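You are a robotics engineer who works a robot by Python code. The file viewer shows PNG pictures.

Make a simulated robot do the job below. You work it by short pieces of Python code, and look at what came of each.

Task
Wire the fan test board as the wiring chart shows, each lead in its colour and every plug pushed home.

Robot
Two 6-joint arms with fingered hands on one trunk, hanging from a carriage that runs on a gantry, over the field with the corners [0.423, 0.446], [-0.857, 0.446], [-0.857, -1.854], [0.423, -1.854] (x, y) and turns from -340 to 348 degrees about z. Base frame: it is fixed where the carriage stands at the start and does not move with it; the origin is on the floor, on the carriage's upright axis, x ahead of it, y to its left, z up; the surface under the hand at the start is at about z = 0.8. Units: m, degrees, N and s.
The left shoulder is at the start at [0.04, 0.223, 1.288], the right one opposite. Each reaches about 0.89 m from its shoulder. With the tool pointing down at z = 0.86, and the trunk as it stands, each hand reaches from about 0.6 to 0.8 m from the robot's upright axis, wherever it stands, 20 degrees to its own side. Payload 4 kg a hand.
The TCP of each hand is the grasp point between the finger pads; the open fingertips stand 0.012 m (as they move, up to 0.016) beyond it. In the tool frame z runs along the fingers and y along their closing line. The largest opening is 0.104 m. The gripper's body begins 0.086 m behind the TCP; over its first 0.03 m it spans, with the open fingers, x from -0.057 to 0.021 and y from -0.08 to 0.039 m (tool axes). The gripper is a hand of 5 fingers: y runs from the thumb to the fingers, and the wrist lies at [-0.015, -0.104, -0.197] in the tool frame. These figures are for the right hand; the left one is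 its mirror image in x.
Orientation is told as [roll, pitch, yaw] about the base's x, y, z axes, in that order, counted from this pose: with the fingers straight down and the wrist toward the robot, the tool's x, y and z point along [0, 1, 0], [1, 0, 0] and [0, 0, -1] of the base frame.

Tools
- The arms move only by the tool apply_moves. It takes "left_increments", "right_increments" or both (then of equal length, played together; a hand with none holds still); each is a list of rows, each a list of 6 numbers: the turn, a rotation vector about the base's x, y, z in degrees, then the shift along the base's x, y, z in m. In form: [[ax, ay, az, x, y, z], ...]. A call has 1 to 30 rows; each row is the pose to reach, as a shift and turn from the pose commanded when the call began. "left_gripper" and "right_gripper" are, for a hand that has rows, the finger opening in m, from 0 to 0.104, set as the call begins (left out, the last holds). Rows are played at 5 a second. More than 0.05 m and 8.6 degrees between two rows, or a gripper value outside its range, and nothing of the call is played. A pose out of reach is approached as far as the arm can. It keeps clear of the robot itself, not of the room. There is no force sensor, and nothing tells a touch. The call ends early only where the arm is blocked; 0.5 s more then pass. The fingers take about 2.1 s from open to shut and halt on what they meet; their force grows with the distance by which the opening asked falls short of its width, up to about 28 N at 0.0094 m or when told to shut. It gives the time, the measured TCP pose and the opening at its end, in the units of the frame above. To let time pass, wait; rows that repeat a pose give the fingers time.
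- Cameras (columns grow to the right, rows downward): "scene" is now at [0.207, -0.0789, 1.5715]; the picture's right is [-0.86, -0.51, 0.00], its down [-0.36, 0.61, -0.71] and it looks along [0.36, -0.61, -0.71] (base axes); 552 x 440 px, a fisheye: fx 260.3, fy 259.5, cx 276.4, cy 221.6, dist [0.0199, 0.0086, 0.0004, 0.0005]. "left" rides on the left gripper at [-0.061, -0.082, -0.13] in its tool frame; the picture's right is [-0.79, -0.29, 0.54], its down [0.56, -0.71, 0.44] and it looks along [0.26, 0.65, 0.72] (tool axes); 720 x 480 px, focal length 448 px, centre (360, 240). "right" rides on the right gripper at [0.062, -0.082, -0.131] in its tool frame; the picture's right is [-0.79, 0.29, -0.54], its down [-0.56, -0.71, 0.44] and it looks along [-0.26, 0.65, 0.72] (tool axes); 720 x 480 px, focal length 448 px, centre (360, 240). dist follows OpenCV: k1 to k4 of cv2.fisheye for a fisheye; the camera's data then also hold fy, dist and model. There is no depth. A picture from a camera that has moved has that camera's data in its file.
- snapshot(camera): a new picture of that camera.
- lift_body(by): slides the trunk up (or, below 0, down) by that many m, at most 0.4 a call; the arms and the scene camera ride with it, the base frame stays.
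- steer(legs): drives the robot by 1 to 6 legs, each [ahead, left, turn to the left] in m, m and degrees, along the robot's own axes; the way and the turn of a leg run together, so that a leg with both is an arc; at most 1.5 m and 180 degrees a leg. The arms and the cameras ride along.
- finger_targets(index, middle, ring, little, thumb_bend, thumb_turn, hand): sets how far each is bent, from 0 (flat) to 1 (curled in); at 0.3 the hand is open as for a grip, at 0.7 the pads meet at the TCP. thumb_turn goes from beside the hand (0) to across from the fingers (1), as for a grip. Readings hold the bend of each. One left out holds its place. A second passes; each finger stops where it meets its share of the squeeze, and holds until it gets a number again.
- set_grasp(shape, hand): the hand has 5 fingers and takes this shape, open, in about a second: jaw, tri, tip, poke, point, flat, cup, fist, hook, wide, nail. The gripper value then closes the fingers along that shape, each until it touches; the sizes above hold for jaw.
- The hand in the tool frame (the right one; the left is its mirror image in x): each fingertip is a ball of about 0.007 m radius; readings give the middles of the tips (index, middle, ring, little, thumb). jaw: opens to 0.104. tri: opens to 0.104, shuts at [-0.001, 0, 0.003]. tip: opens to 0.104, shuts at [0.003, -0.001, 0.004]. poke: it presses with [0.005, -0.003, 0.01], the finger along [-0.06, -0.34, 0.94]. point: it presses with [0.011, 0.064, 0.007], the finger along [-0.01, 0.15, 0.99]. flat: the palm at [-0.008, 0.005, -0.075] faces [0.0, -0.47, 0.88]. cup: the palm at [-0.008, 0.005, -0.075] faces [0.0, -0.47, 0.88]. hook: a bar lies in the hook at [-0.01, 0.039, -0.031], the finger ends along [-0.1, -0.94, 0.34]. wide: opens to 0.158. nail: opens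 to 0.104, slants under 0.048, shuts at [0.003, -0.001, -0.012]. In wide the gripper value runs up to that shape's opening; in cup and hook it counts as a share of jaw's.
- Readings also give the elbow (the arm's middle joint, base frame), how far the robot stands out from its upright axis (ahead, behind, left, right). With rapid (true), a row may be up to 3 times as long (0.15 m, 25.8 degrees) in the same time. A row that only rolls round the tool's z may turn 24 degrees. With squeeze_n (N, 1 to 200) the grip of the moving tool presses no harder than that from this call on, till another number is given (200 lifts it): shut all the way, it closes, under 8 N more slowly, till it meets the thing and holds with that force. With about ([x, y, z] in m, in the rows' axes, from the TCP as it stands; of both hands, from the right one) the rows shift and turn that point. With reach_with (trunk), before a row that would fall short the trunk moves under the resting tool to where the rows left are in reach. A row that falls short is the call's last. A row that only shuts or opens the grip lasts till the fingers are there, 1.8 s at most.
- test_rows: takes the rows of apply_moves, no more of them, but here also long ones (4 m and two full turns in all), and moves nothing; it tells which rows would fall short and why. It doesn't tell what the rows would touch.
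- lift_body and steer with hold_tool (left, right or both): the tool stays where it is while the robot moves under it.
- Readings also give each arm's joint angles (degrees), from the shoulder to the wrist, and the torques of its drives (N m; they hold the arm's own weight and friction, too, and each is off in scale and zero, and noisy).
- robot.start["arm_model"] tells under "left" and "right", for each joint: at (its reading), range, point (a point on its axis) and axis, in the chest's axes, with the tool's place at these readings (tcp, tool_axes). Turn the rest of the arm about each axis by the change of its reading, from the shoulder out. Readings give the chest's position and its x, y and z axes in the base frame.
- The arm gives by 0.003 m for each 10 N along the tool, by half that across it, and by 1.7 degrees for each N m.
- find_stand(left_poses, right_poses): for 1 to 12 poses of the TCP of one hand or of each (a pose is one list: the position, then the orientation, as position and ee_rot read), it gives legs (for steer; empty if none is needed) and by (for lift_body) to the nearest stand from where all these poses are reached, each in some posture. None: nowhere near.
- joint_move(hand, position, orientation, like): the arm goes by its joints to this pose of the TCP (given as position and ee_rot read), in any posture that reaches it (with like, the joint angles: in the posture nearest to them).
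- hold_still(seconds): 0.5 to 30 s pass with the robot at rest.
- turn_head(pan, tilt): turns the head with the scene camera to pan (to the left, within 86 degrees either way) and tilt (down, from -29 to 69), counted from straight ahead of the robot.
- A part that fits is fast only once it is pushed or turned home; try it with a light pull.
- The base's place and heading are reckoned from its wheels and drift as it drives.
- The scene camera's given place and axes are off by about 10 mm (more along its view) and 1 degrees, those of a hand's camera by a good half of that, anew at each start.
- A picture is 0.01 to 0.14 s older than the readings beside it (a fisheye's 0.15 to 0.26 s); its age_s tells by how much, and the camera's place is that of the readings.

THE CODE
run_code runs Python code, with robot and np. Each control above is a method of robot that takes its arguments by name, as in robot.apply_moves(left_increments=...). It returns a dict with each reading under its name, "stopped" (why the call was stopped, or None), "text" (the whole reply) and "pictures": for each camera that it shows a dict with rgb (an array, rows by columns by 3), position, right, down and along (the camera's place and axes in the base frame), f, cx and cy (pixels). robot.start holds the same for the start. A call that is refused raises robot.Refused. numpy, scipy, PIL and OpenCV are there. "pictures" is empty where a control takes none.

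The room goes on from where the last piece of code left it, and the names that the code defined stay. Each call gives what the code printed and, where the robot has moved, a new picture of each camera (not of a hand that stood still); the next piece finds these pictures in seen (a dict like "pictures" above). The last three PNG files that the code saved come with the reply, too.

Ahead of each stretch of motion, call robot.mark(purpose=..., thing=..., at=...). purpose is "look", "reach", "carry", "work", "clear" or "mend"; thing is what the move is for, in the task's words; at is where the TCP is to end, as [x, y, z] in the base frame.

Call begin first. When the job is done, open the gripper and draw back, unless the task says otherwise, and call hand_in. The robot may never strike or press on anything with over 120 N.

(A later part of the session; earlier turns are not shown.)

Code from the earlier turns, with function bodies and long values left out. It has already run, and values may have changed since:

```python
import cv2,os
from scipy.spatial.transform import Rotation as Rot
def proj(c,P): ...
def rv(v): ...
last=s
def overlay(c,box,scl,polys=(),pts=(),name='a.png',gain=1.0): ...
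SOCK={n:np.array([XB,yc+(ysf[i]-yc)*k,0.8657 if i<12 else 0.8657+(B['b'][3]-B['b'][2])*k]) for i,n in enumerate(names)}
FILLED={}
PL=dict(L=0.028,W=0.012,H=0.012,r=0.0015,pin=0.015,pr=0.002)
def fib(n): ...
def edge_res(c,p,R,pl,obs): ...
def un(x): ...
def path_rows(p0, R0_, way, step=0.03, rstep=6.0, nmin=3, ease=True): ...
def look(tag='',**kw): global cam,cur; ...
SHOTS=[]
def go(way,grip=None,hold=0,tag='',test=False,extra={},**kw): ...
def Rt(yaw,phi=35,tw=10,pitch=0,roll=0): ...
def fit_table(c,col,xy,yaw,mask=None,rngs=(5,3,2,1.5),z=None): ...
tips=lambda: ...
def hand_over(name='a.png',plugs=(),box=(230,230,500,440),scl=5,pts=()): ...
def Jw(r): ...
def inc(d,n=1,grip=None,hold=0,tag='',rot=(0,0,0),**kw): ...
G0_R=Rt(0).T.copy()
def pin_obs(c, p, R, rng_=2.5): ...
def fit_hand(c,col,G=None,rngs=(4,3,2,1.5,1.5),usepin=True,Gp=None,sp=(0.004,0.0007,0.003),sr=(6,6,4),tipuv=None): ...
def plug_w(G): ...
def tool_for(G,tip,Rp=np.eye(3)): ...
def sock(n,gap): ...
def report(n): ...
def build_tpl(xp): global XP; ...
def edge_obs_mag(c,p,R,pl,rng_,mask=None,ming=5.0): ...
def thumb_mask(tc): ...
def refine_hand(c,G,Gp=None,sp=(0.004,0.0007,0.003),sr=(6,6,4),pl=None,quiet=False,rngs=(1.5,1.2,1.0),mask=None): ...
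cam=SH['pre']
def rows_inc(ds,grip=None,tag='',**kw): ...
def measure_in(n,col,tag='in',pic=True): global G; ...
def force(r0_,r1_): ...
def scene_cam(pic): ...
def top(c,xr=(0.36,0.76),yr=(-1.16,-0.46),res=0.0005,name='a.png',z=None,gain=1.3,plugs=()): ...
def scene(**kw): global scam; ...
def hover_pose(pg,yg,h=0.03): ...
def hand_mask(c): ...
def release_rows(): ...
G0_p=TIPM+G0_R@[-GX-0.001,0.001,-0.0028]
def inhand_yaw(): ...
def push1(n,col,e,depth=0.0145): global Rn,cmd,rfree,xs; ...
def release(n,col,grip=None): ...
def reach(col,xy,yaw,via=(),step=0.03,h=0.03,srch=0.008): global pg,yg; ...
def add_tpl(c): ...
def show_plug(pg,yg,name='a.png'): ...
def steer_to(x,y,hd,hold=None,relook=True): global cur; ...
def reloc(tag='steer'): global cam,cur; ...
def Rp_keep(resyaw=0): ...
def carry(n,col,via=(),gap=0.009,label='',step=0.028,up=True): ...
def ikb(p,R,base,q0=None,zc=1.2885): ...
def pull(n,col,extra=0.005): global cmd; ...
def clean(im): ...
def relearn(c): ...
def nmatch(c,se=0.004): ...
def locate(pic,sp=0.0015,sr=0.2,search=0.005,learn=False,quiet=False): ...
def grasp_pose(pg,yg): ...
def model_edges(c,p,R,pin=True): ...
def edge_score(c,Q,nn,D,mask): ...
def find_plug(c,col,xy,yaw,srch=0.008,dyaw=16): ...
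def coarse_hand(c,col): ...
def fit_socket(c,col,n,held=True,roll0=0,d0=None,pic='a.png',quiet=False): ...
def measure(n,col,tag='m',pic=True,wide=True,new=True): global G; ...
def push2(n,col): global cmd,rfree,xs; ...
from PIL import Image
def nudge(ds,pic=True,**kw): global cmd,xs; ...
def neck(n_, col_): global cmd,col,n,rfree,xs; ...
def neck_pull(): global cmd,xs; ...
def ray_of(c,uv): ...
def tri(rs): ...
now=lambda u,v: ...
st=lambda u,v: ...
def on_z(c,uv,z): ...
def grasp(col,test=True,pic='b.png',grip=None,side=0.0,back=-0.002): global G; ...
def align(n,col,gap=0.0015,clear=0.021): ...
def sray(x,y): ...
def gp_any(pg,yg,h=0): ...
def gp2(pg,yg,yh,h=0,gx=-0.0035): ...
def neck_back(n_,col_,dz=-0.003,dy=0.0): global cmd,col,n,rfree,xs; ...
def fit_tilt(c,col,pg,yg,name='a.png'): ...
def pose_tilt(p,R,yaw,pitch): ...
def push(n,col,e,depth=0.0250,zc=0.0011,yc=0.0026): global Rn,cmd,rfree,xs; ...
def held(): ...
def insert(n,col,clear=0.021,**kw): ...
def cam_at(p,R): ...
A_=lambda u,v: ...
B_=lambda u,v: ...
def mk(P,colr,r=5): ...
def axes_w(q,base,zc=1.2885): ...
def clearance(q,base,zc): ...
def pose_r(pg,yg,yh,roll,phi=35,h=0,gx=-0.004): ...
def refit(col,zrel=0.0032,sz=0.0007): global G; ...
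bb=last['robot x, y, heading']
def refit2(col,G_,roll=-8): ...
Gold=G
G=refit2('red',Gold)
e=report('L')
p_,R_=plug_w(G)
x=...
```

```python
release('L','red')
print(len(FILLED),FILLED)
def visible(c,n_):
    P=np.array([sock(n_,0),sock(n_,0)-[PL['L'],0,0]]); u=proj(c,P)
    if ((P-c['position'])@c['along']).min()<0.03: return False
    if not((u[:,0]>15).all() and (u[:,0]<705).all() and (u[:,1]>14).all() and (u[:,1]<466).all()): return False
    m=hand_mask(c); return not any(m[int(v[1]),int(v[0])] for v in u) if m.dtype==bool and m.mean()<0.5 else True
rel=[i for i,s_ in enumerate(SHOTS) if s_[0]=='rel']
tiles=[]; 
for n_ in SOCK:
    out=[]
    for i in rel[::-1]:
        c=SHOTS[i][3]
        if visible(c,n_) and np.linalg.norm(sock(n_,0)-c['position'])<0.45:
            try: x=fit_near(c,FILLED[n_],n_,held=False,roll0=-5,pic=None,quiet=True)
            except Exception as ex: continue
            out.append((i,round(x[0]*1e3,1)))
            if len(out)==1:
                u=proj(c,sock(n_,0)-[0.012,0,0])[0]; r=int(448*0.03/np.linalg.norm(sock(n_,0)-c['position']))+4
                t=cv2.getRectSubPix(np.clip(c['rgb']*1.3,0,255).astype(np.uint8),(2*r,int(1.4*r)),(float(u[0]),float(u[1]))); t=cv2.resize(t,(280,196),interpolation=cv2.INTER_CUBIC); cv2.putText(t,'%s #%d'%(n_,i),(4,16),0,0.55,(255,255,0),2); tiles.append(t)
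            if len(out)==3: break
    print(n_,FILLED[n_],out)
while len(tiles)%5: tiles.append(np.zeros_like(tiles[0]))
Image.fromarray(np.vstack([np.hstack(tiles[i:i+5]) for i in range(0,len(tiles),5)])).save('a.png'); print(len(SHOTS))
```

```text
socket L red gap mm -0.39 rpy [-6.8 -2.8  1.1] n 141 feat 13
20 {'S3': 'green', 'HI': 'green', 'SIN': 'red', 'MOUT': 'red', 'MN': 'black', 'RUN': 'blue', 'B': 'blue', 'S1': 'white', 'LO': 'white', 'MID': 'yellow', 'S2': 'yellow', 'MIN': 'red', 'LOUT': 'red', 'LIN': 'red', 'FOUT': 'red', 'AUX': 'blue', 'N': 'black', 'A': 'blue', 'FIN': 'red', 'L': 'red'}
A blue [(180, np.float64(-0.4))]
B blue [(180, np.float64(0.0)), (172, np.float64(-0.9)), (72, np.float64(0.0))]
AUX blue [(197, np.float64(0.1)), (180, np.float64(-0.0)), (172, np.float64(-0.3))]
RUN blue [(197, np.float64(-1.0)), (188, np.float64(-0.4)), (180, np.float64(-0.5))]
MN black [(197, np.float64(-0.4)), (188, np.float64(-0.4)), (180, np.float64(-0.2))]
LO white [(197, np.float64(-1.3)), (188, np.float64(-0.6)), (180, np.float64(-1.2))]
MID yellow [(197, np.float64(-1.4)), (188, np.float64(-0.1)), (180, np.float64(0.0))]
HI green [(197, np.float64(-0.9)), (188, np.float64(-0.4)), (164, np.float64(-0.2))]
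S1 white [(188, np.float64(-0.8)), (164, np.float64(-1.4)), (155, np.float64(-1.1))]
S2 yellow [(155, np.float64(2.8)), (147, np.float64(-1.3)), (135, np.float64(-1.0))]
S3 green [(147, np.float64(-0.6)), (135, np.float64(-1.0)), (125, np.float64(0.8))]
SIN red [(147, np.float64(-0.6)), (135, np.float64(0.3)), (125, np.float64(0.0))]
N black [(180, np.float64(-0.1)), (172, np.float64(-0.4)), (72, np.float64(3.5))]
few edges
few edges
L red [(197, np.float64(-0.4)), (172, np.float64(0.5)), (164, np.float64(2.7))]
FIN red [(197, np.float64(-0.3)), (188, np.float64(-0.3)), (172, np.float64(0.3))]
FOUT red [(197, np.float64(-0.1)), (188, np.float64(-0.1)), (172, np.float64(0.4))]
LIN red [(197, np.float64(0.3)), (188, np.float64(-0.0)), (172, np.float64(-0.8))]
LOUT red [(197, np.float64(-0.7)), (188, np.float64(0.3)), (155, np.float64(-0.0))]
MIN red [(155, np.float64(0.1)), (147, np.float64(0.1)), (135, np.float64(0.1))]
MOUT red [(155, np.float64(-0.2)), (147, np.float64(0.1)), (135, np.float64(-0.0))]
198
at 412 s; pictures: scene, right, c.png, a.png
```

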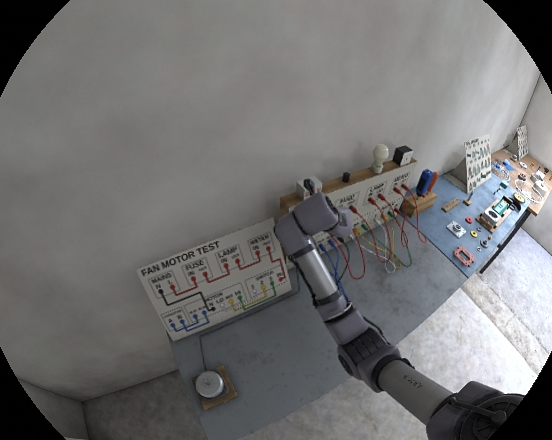

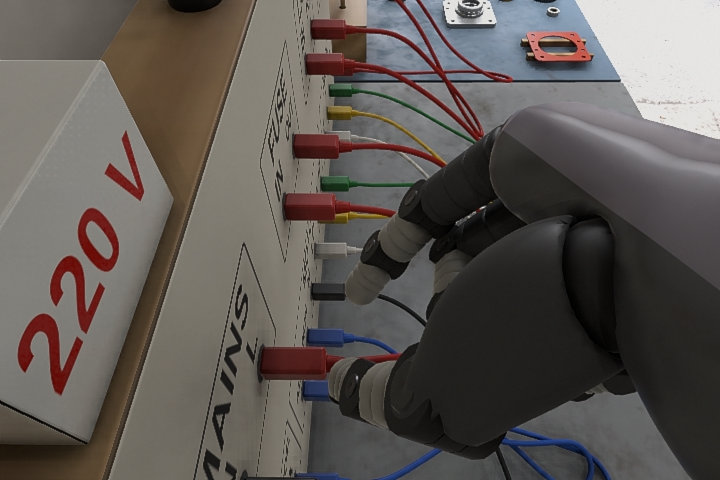

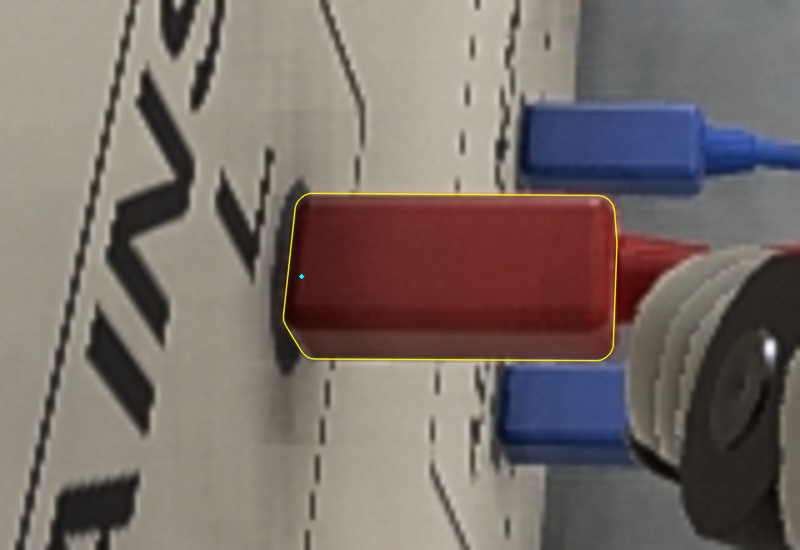

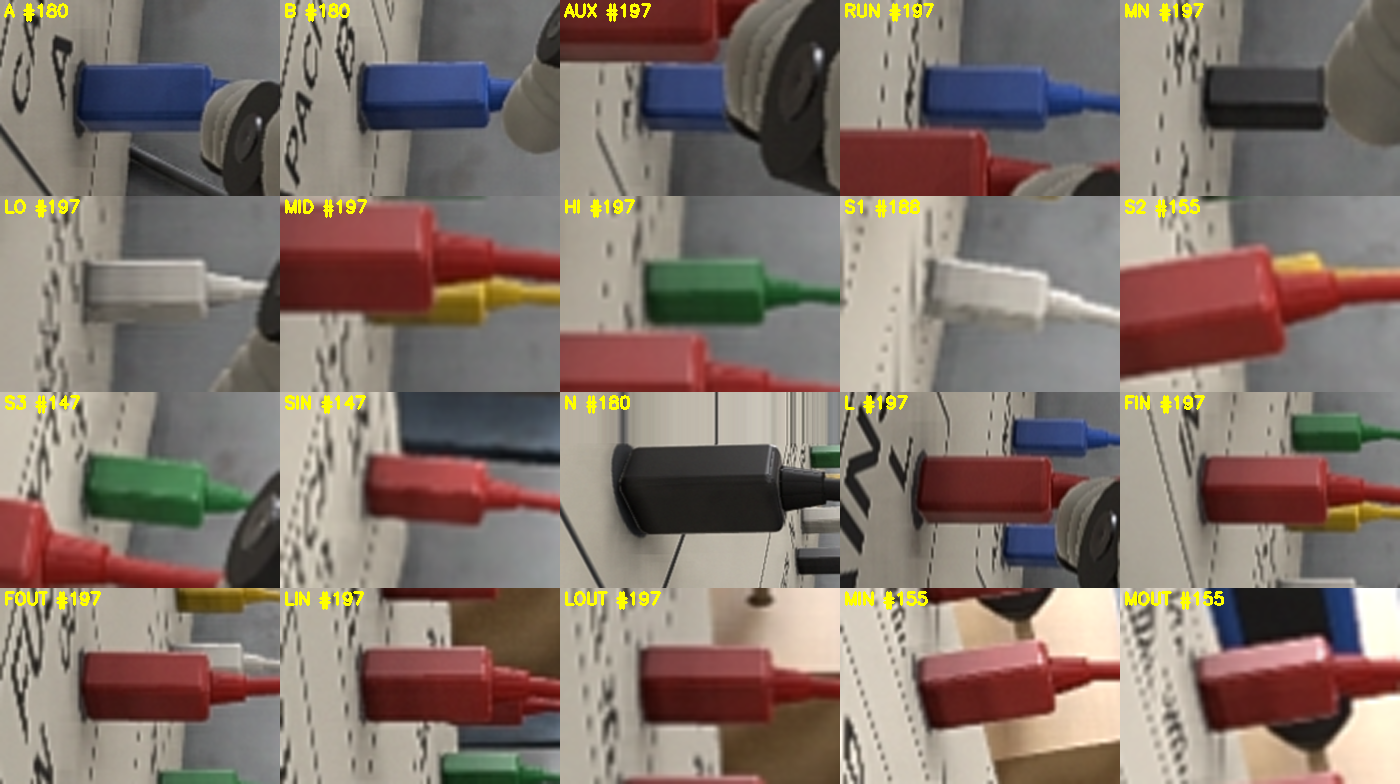

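```python
tgt=np.array([0.50,-0.53,1.045])
way=[(np.array([0.60,-0.595,1.05]),Rt(2)),(tgt,Rt(16))]
print([ikb(*w,bb) for w in way])
robot.mark(purpose='clear',thing='the wired fan test board',at=tgt.tolist())
go(way,step=0.03,test=True,grip=0.06); print(last['stopped'],last['right_gripper_width'])
look('end')
Image.fromarray(np.clip(cam['rgb']*1.25,0,255).astype(np.uint8)).resize((1440,960),Image.LANCZOS).save('a.png')
scene(name=None); Image.fromarray(np.clip(scam['rgb'][130:330,255:455]*1.25,0,255).astype(np.uint8)).resize((1200,1200),Image.LANCZOS).save('b.png')
Image.fromarray(np.clip(scam['rgb'][210:345,130:300]*1.25,0,255).astype(np.uint8)).resize((1190,945),Image.LANCZOS).save('c.png')
```

```text
[([23, 14, 0, 112, -26, -108, 99], np.True_, 7), ([8, 4, 0, 136, -29, -109, 83], np.True_, 6)]
None 0.0602
locate n=30/30 rms 0.14 shift mm [2.4 0.1 0.1] deg [-0.02 -0.03 -0.  ] sd [0.48 0.32 0.37] []
at 414 s; pictures: scene, right, a.png, b.png, c.png
```

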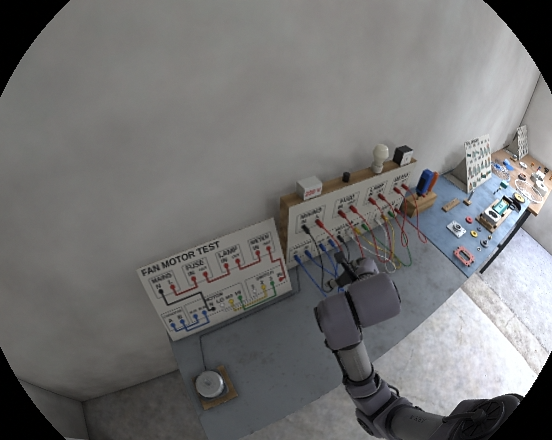

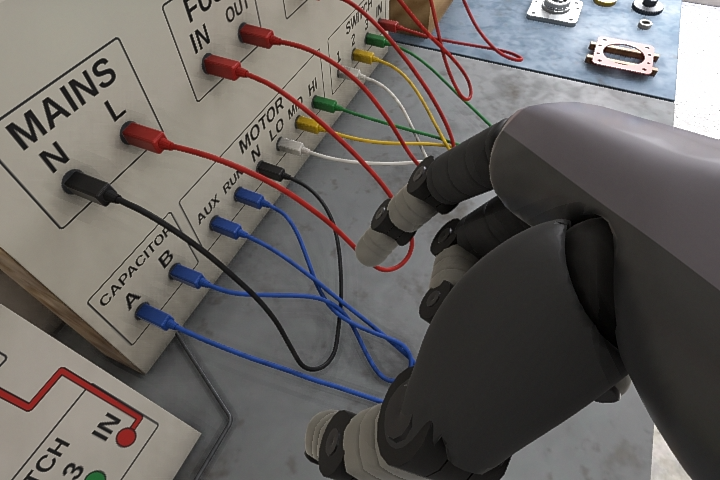

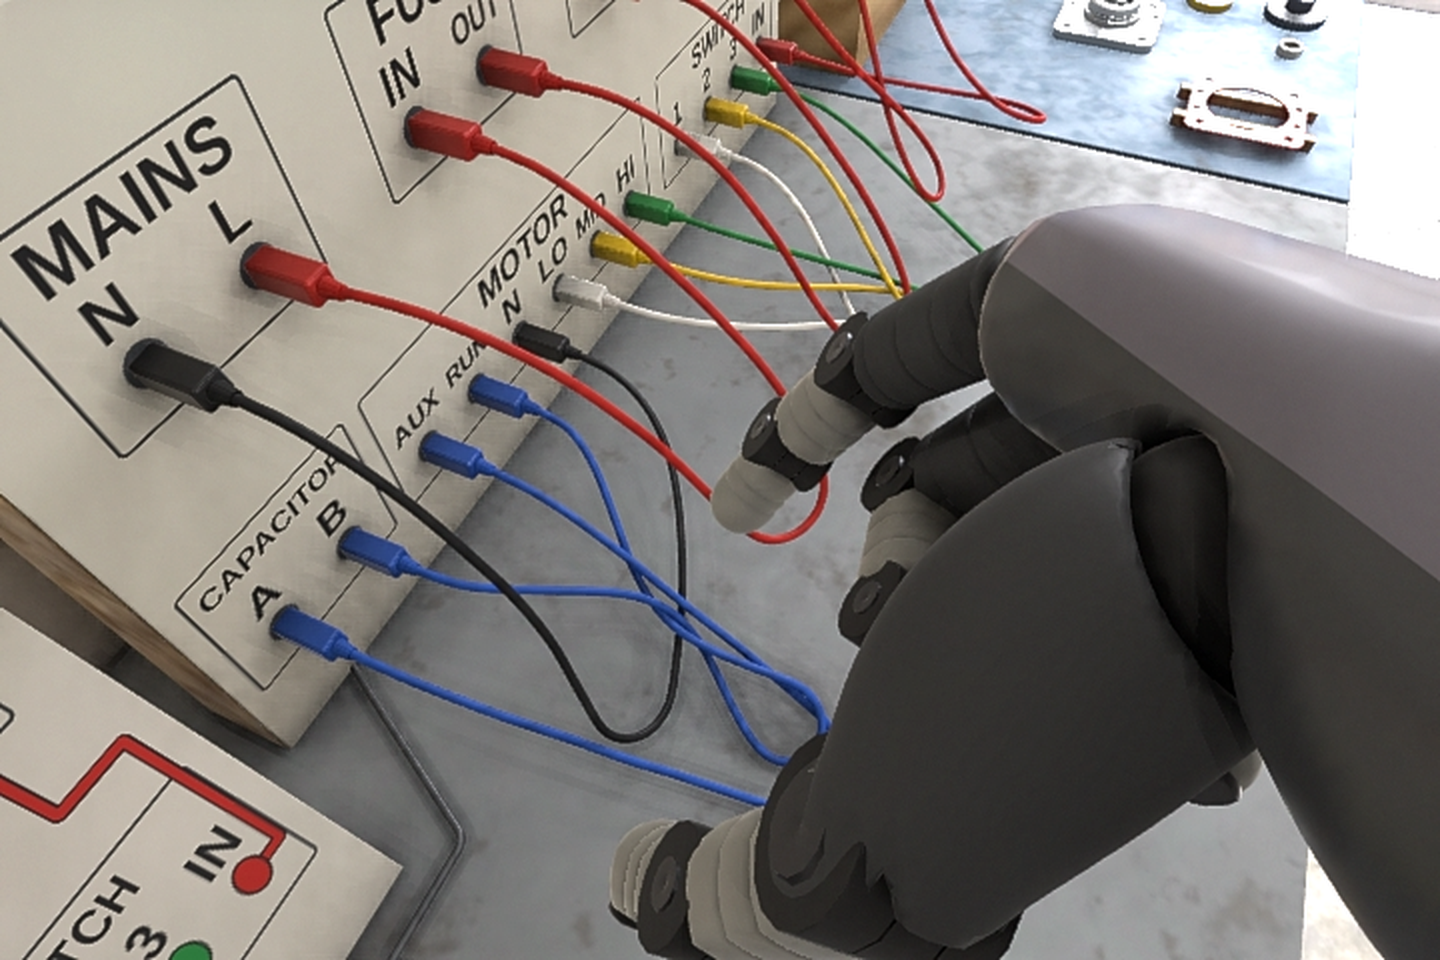

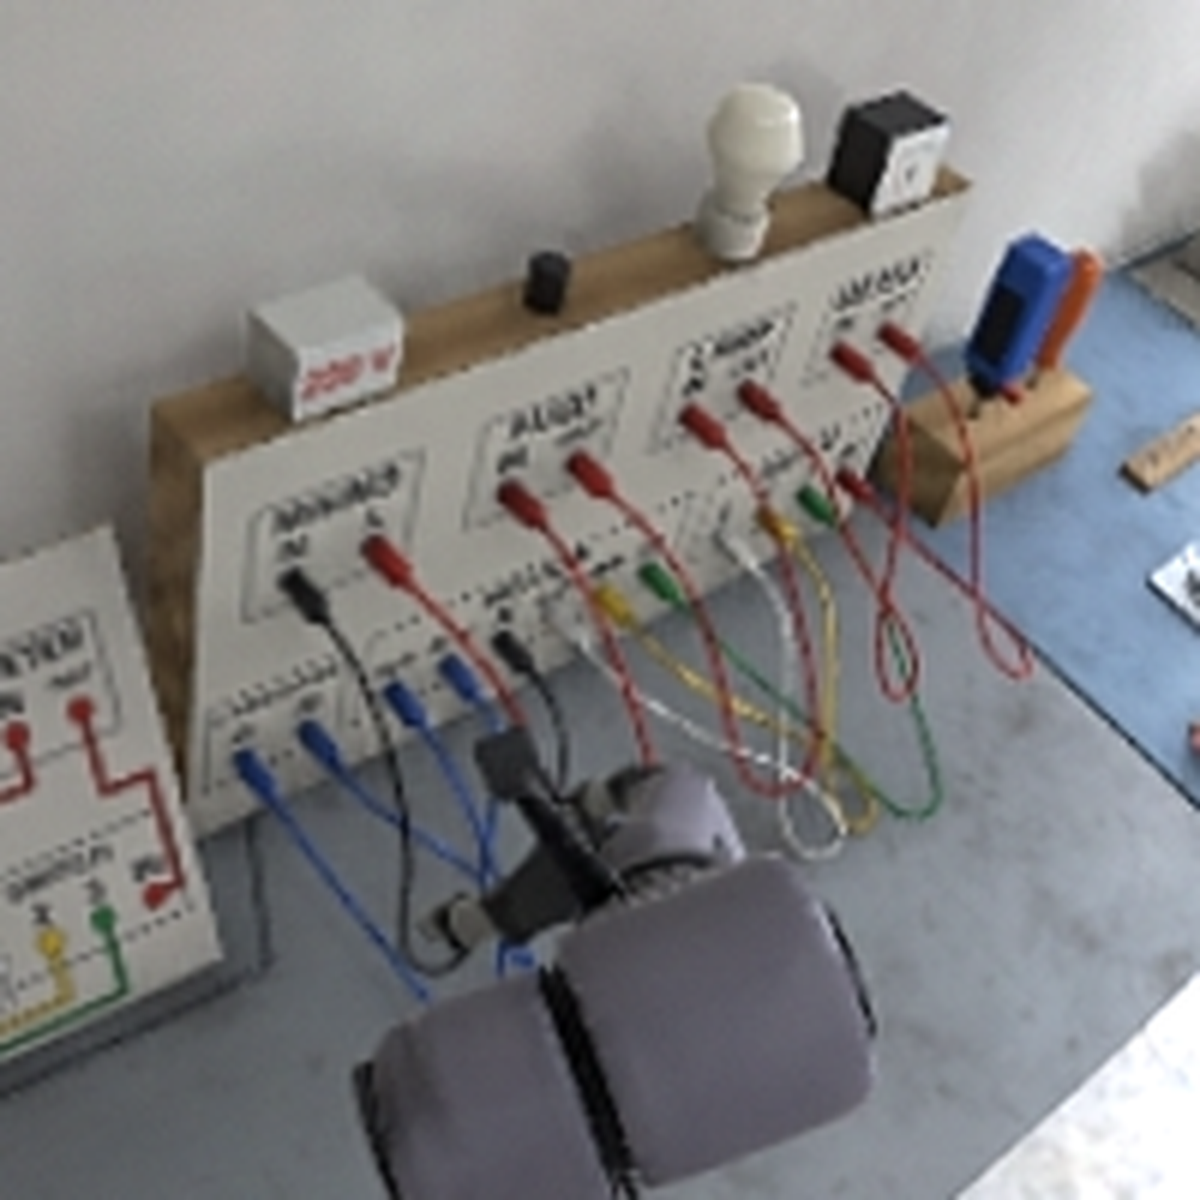

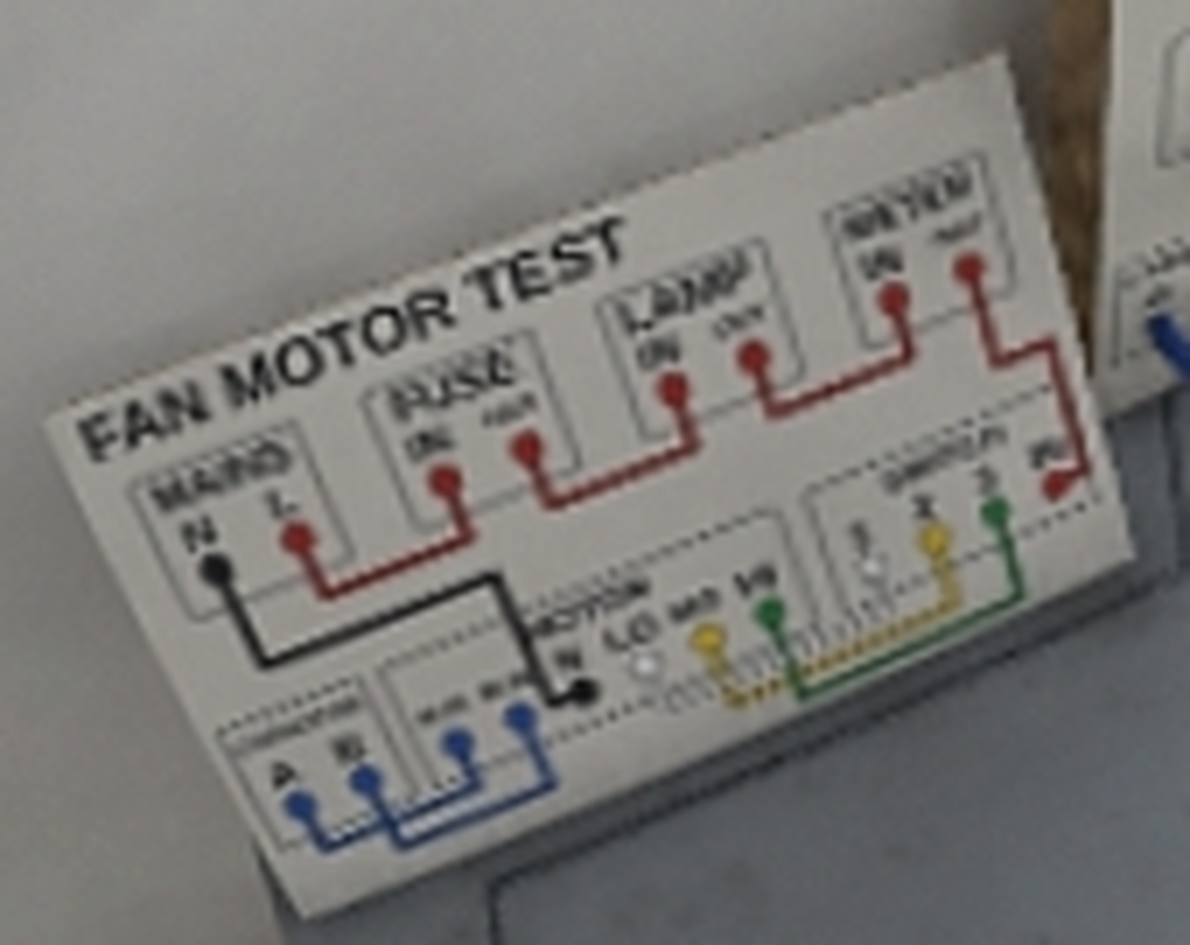

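```python
for n_ in SOCK:
    if visible(cam,n_):
        x=fit_near(cam,FILLED[n_],n_,held=False,roll0=-5,pic=None,quiet=True); print(n_,FILLED[n_],round(x[0]*1e3,1),end='; ')
c=SHOTS[[i for i,s_ in enumerate(SHOTS) if s_[0]=='rel'][-4]][3]
overlay(c,(240,0,480,160),5,[],name='a.png',gain=1.3);
```

```text
A blue -0.5; B blue 0.7; AUX blue -0.6; RUN blue -0.9; MN black -0.7; LO white 0.3; MID yellow 0.2; HI green -0.8; S1 white 0.8; S2 yellow -1.2; S3 green -2.0; SIN red 0.3; N black -1.0; L red -0.2; FIN red -0.1; FOUT red -0.7;
at 414 s; pictures: a.png
```

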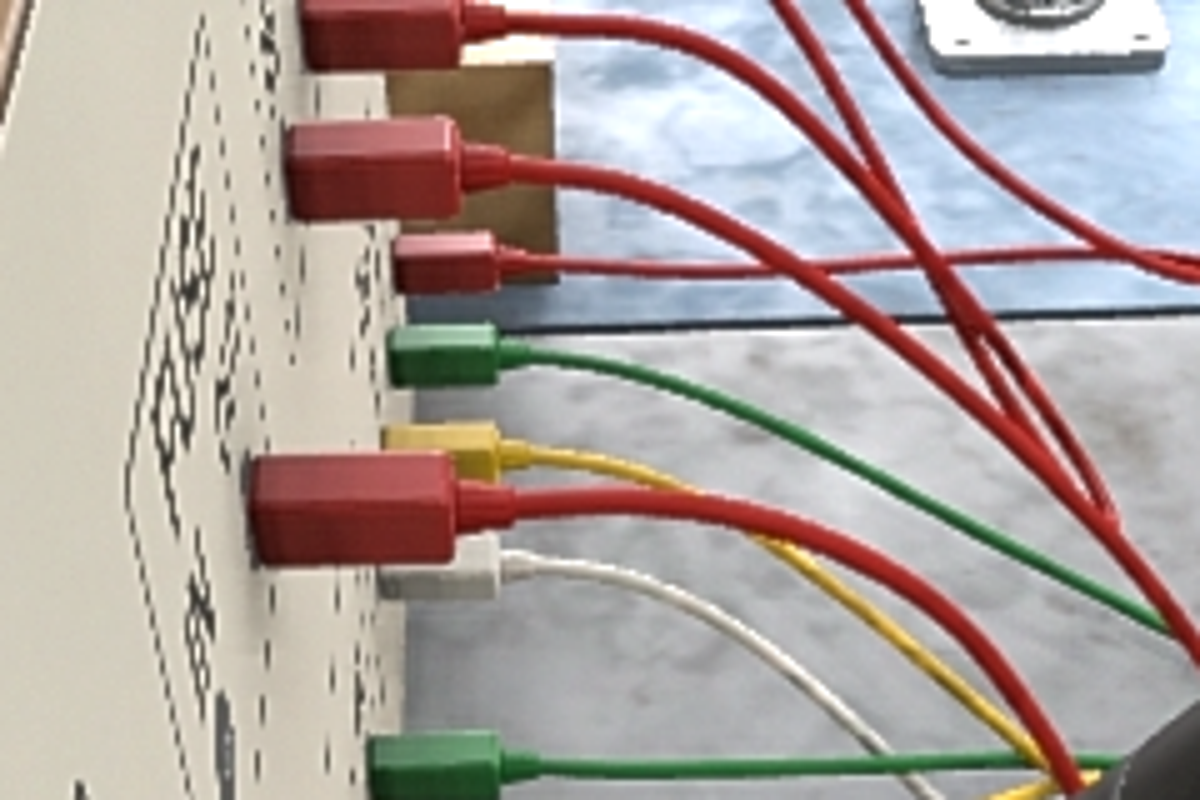

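Request:
hand_in()

```text
Handed in.
```

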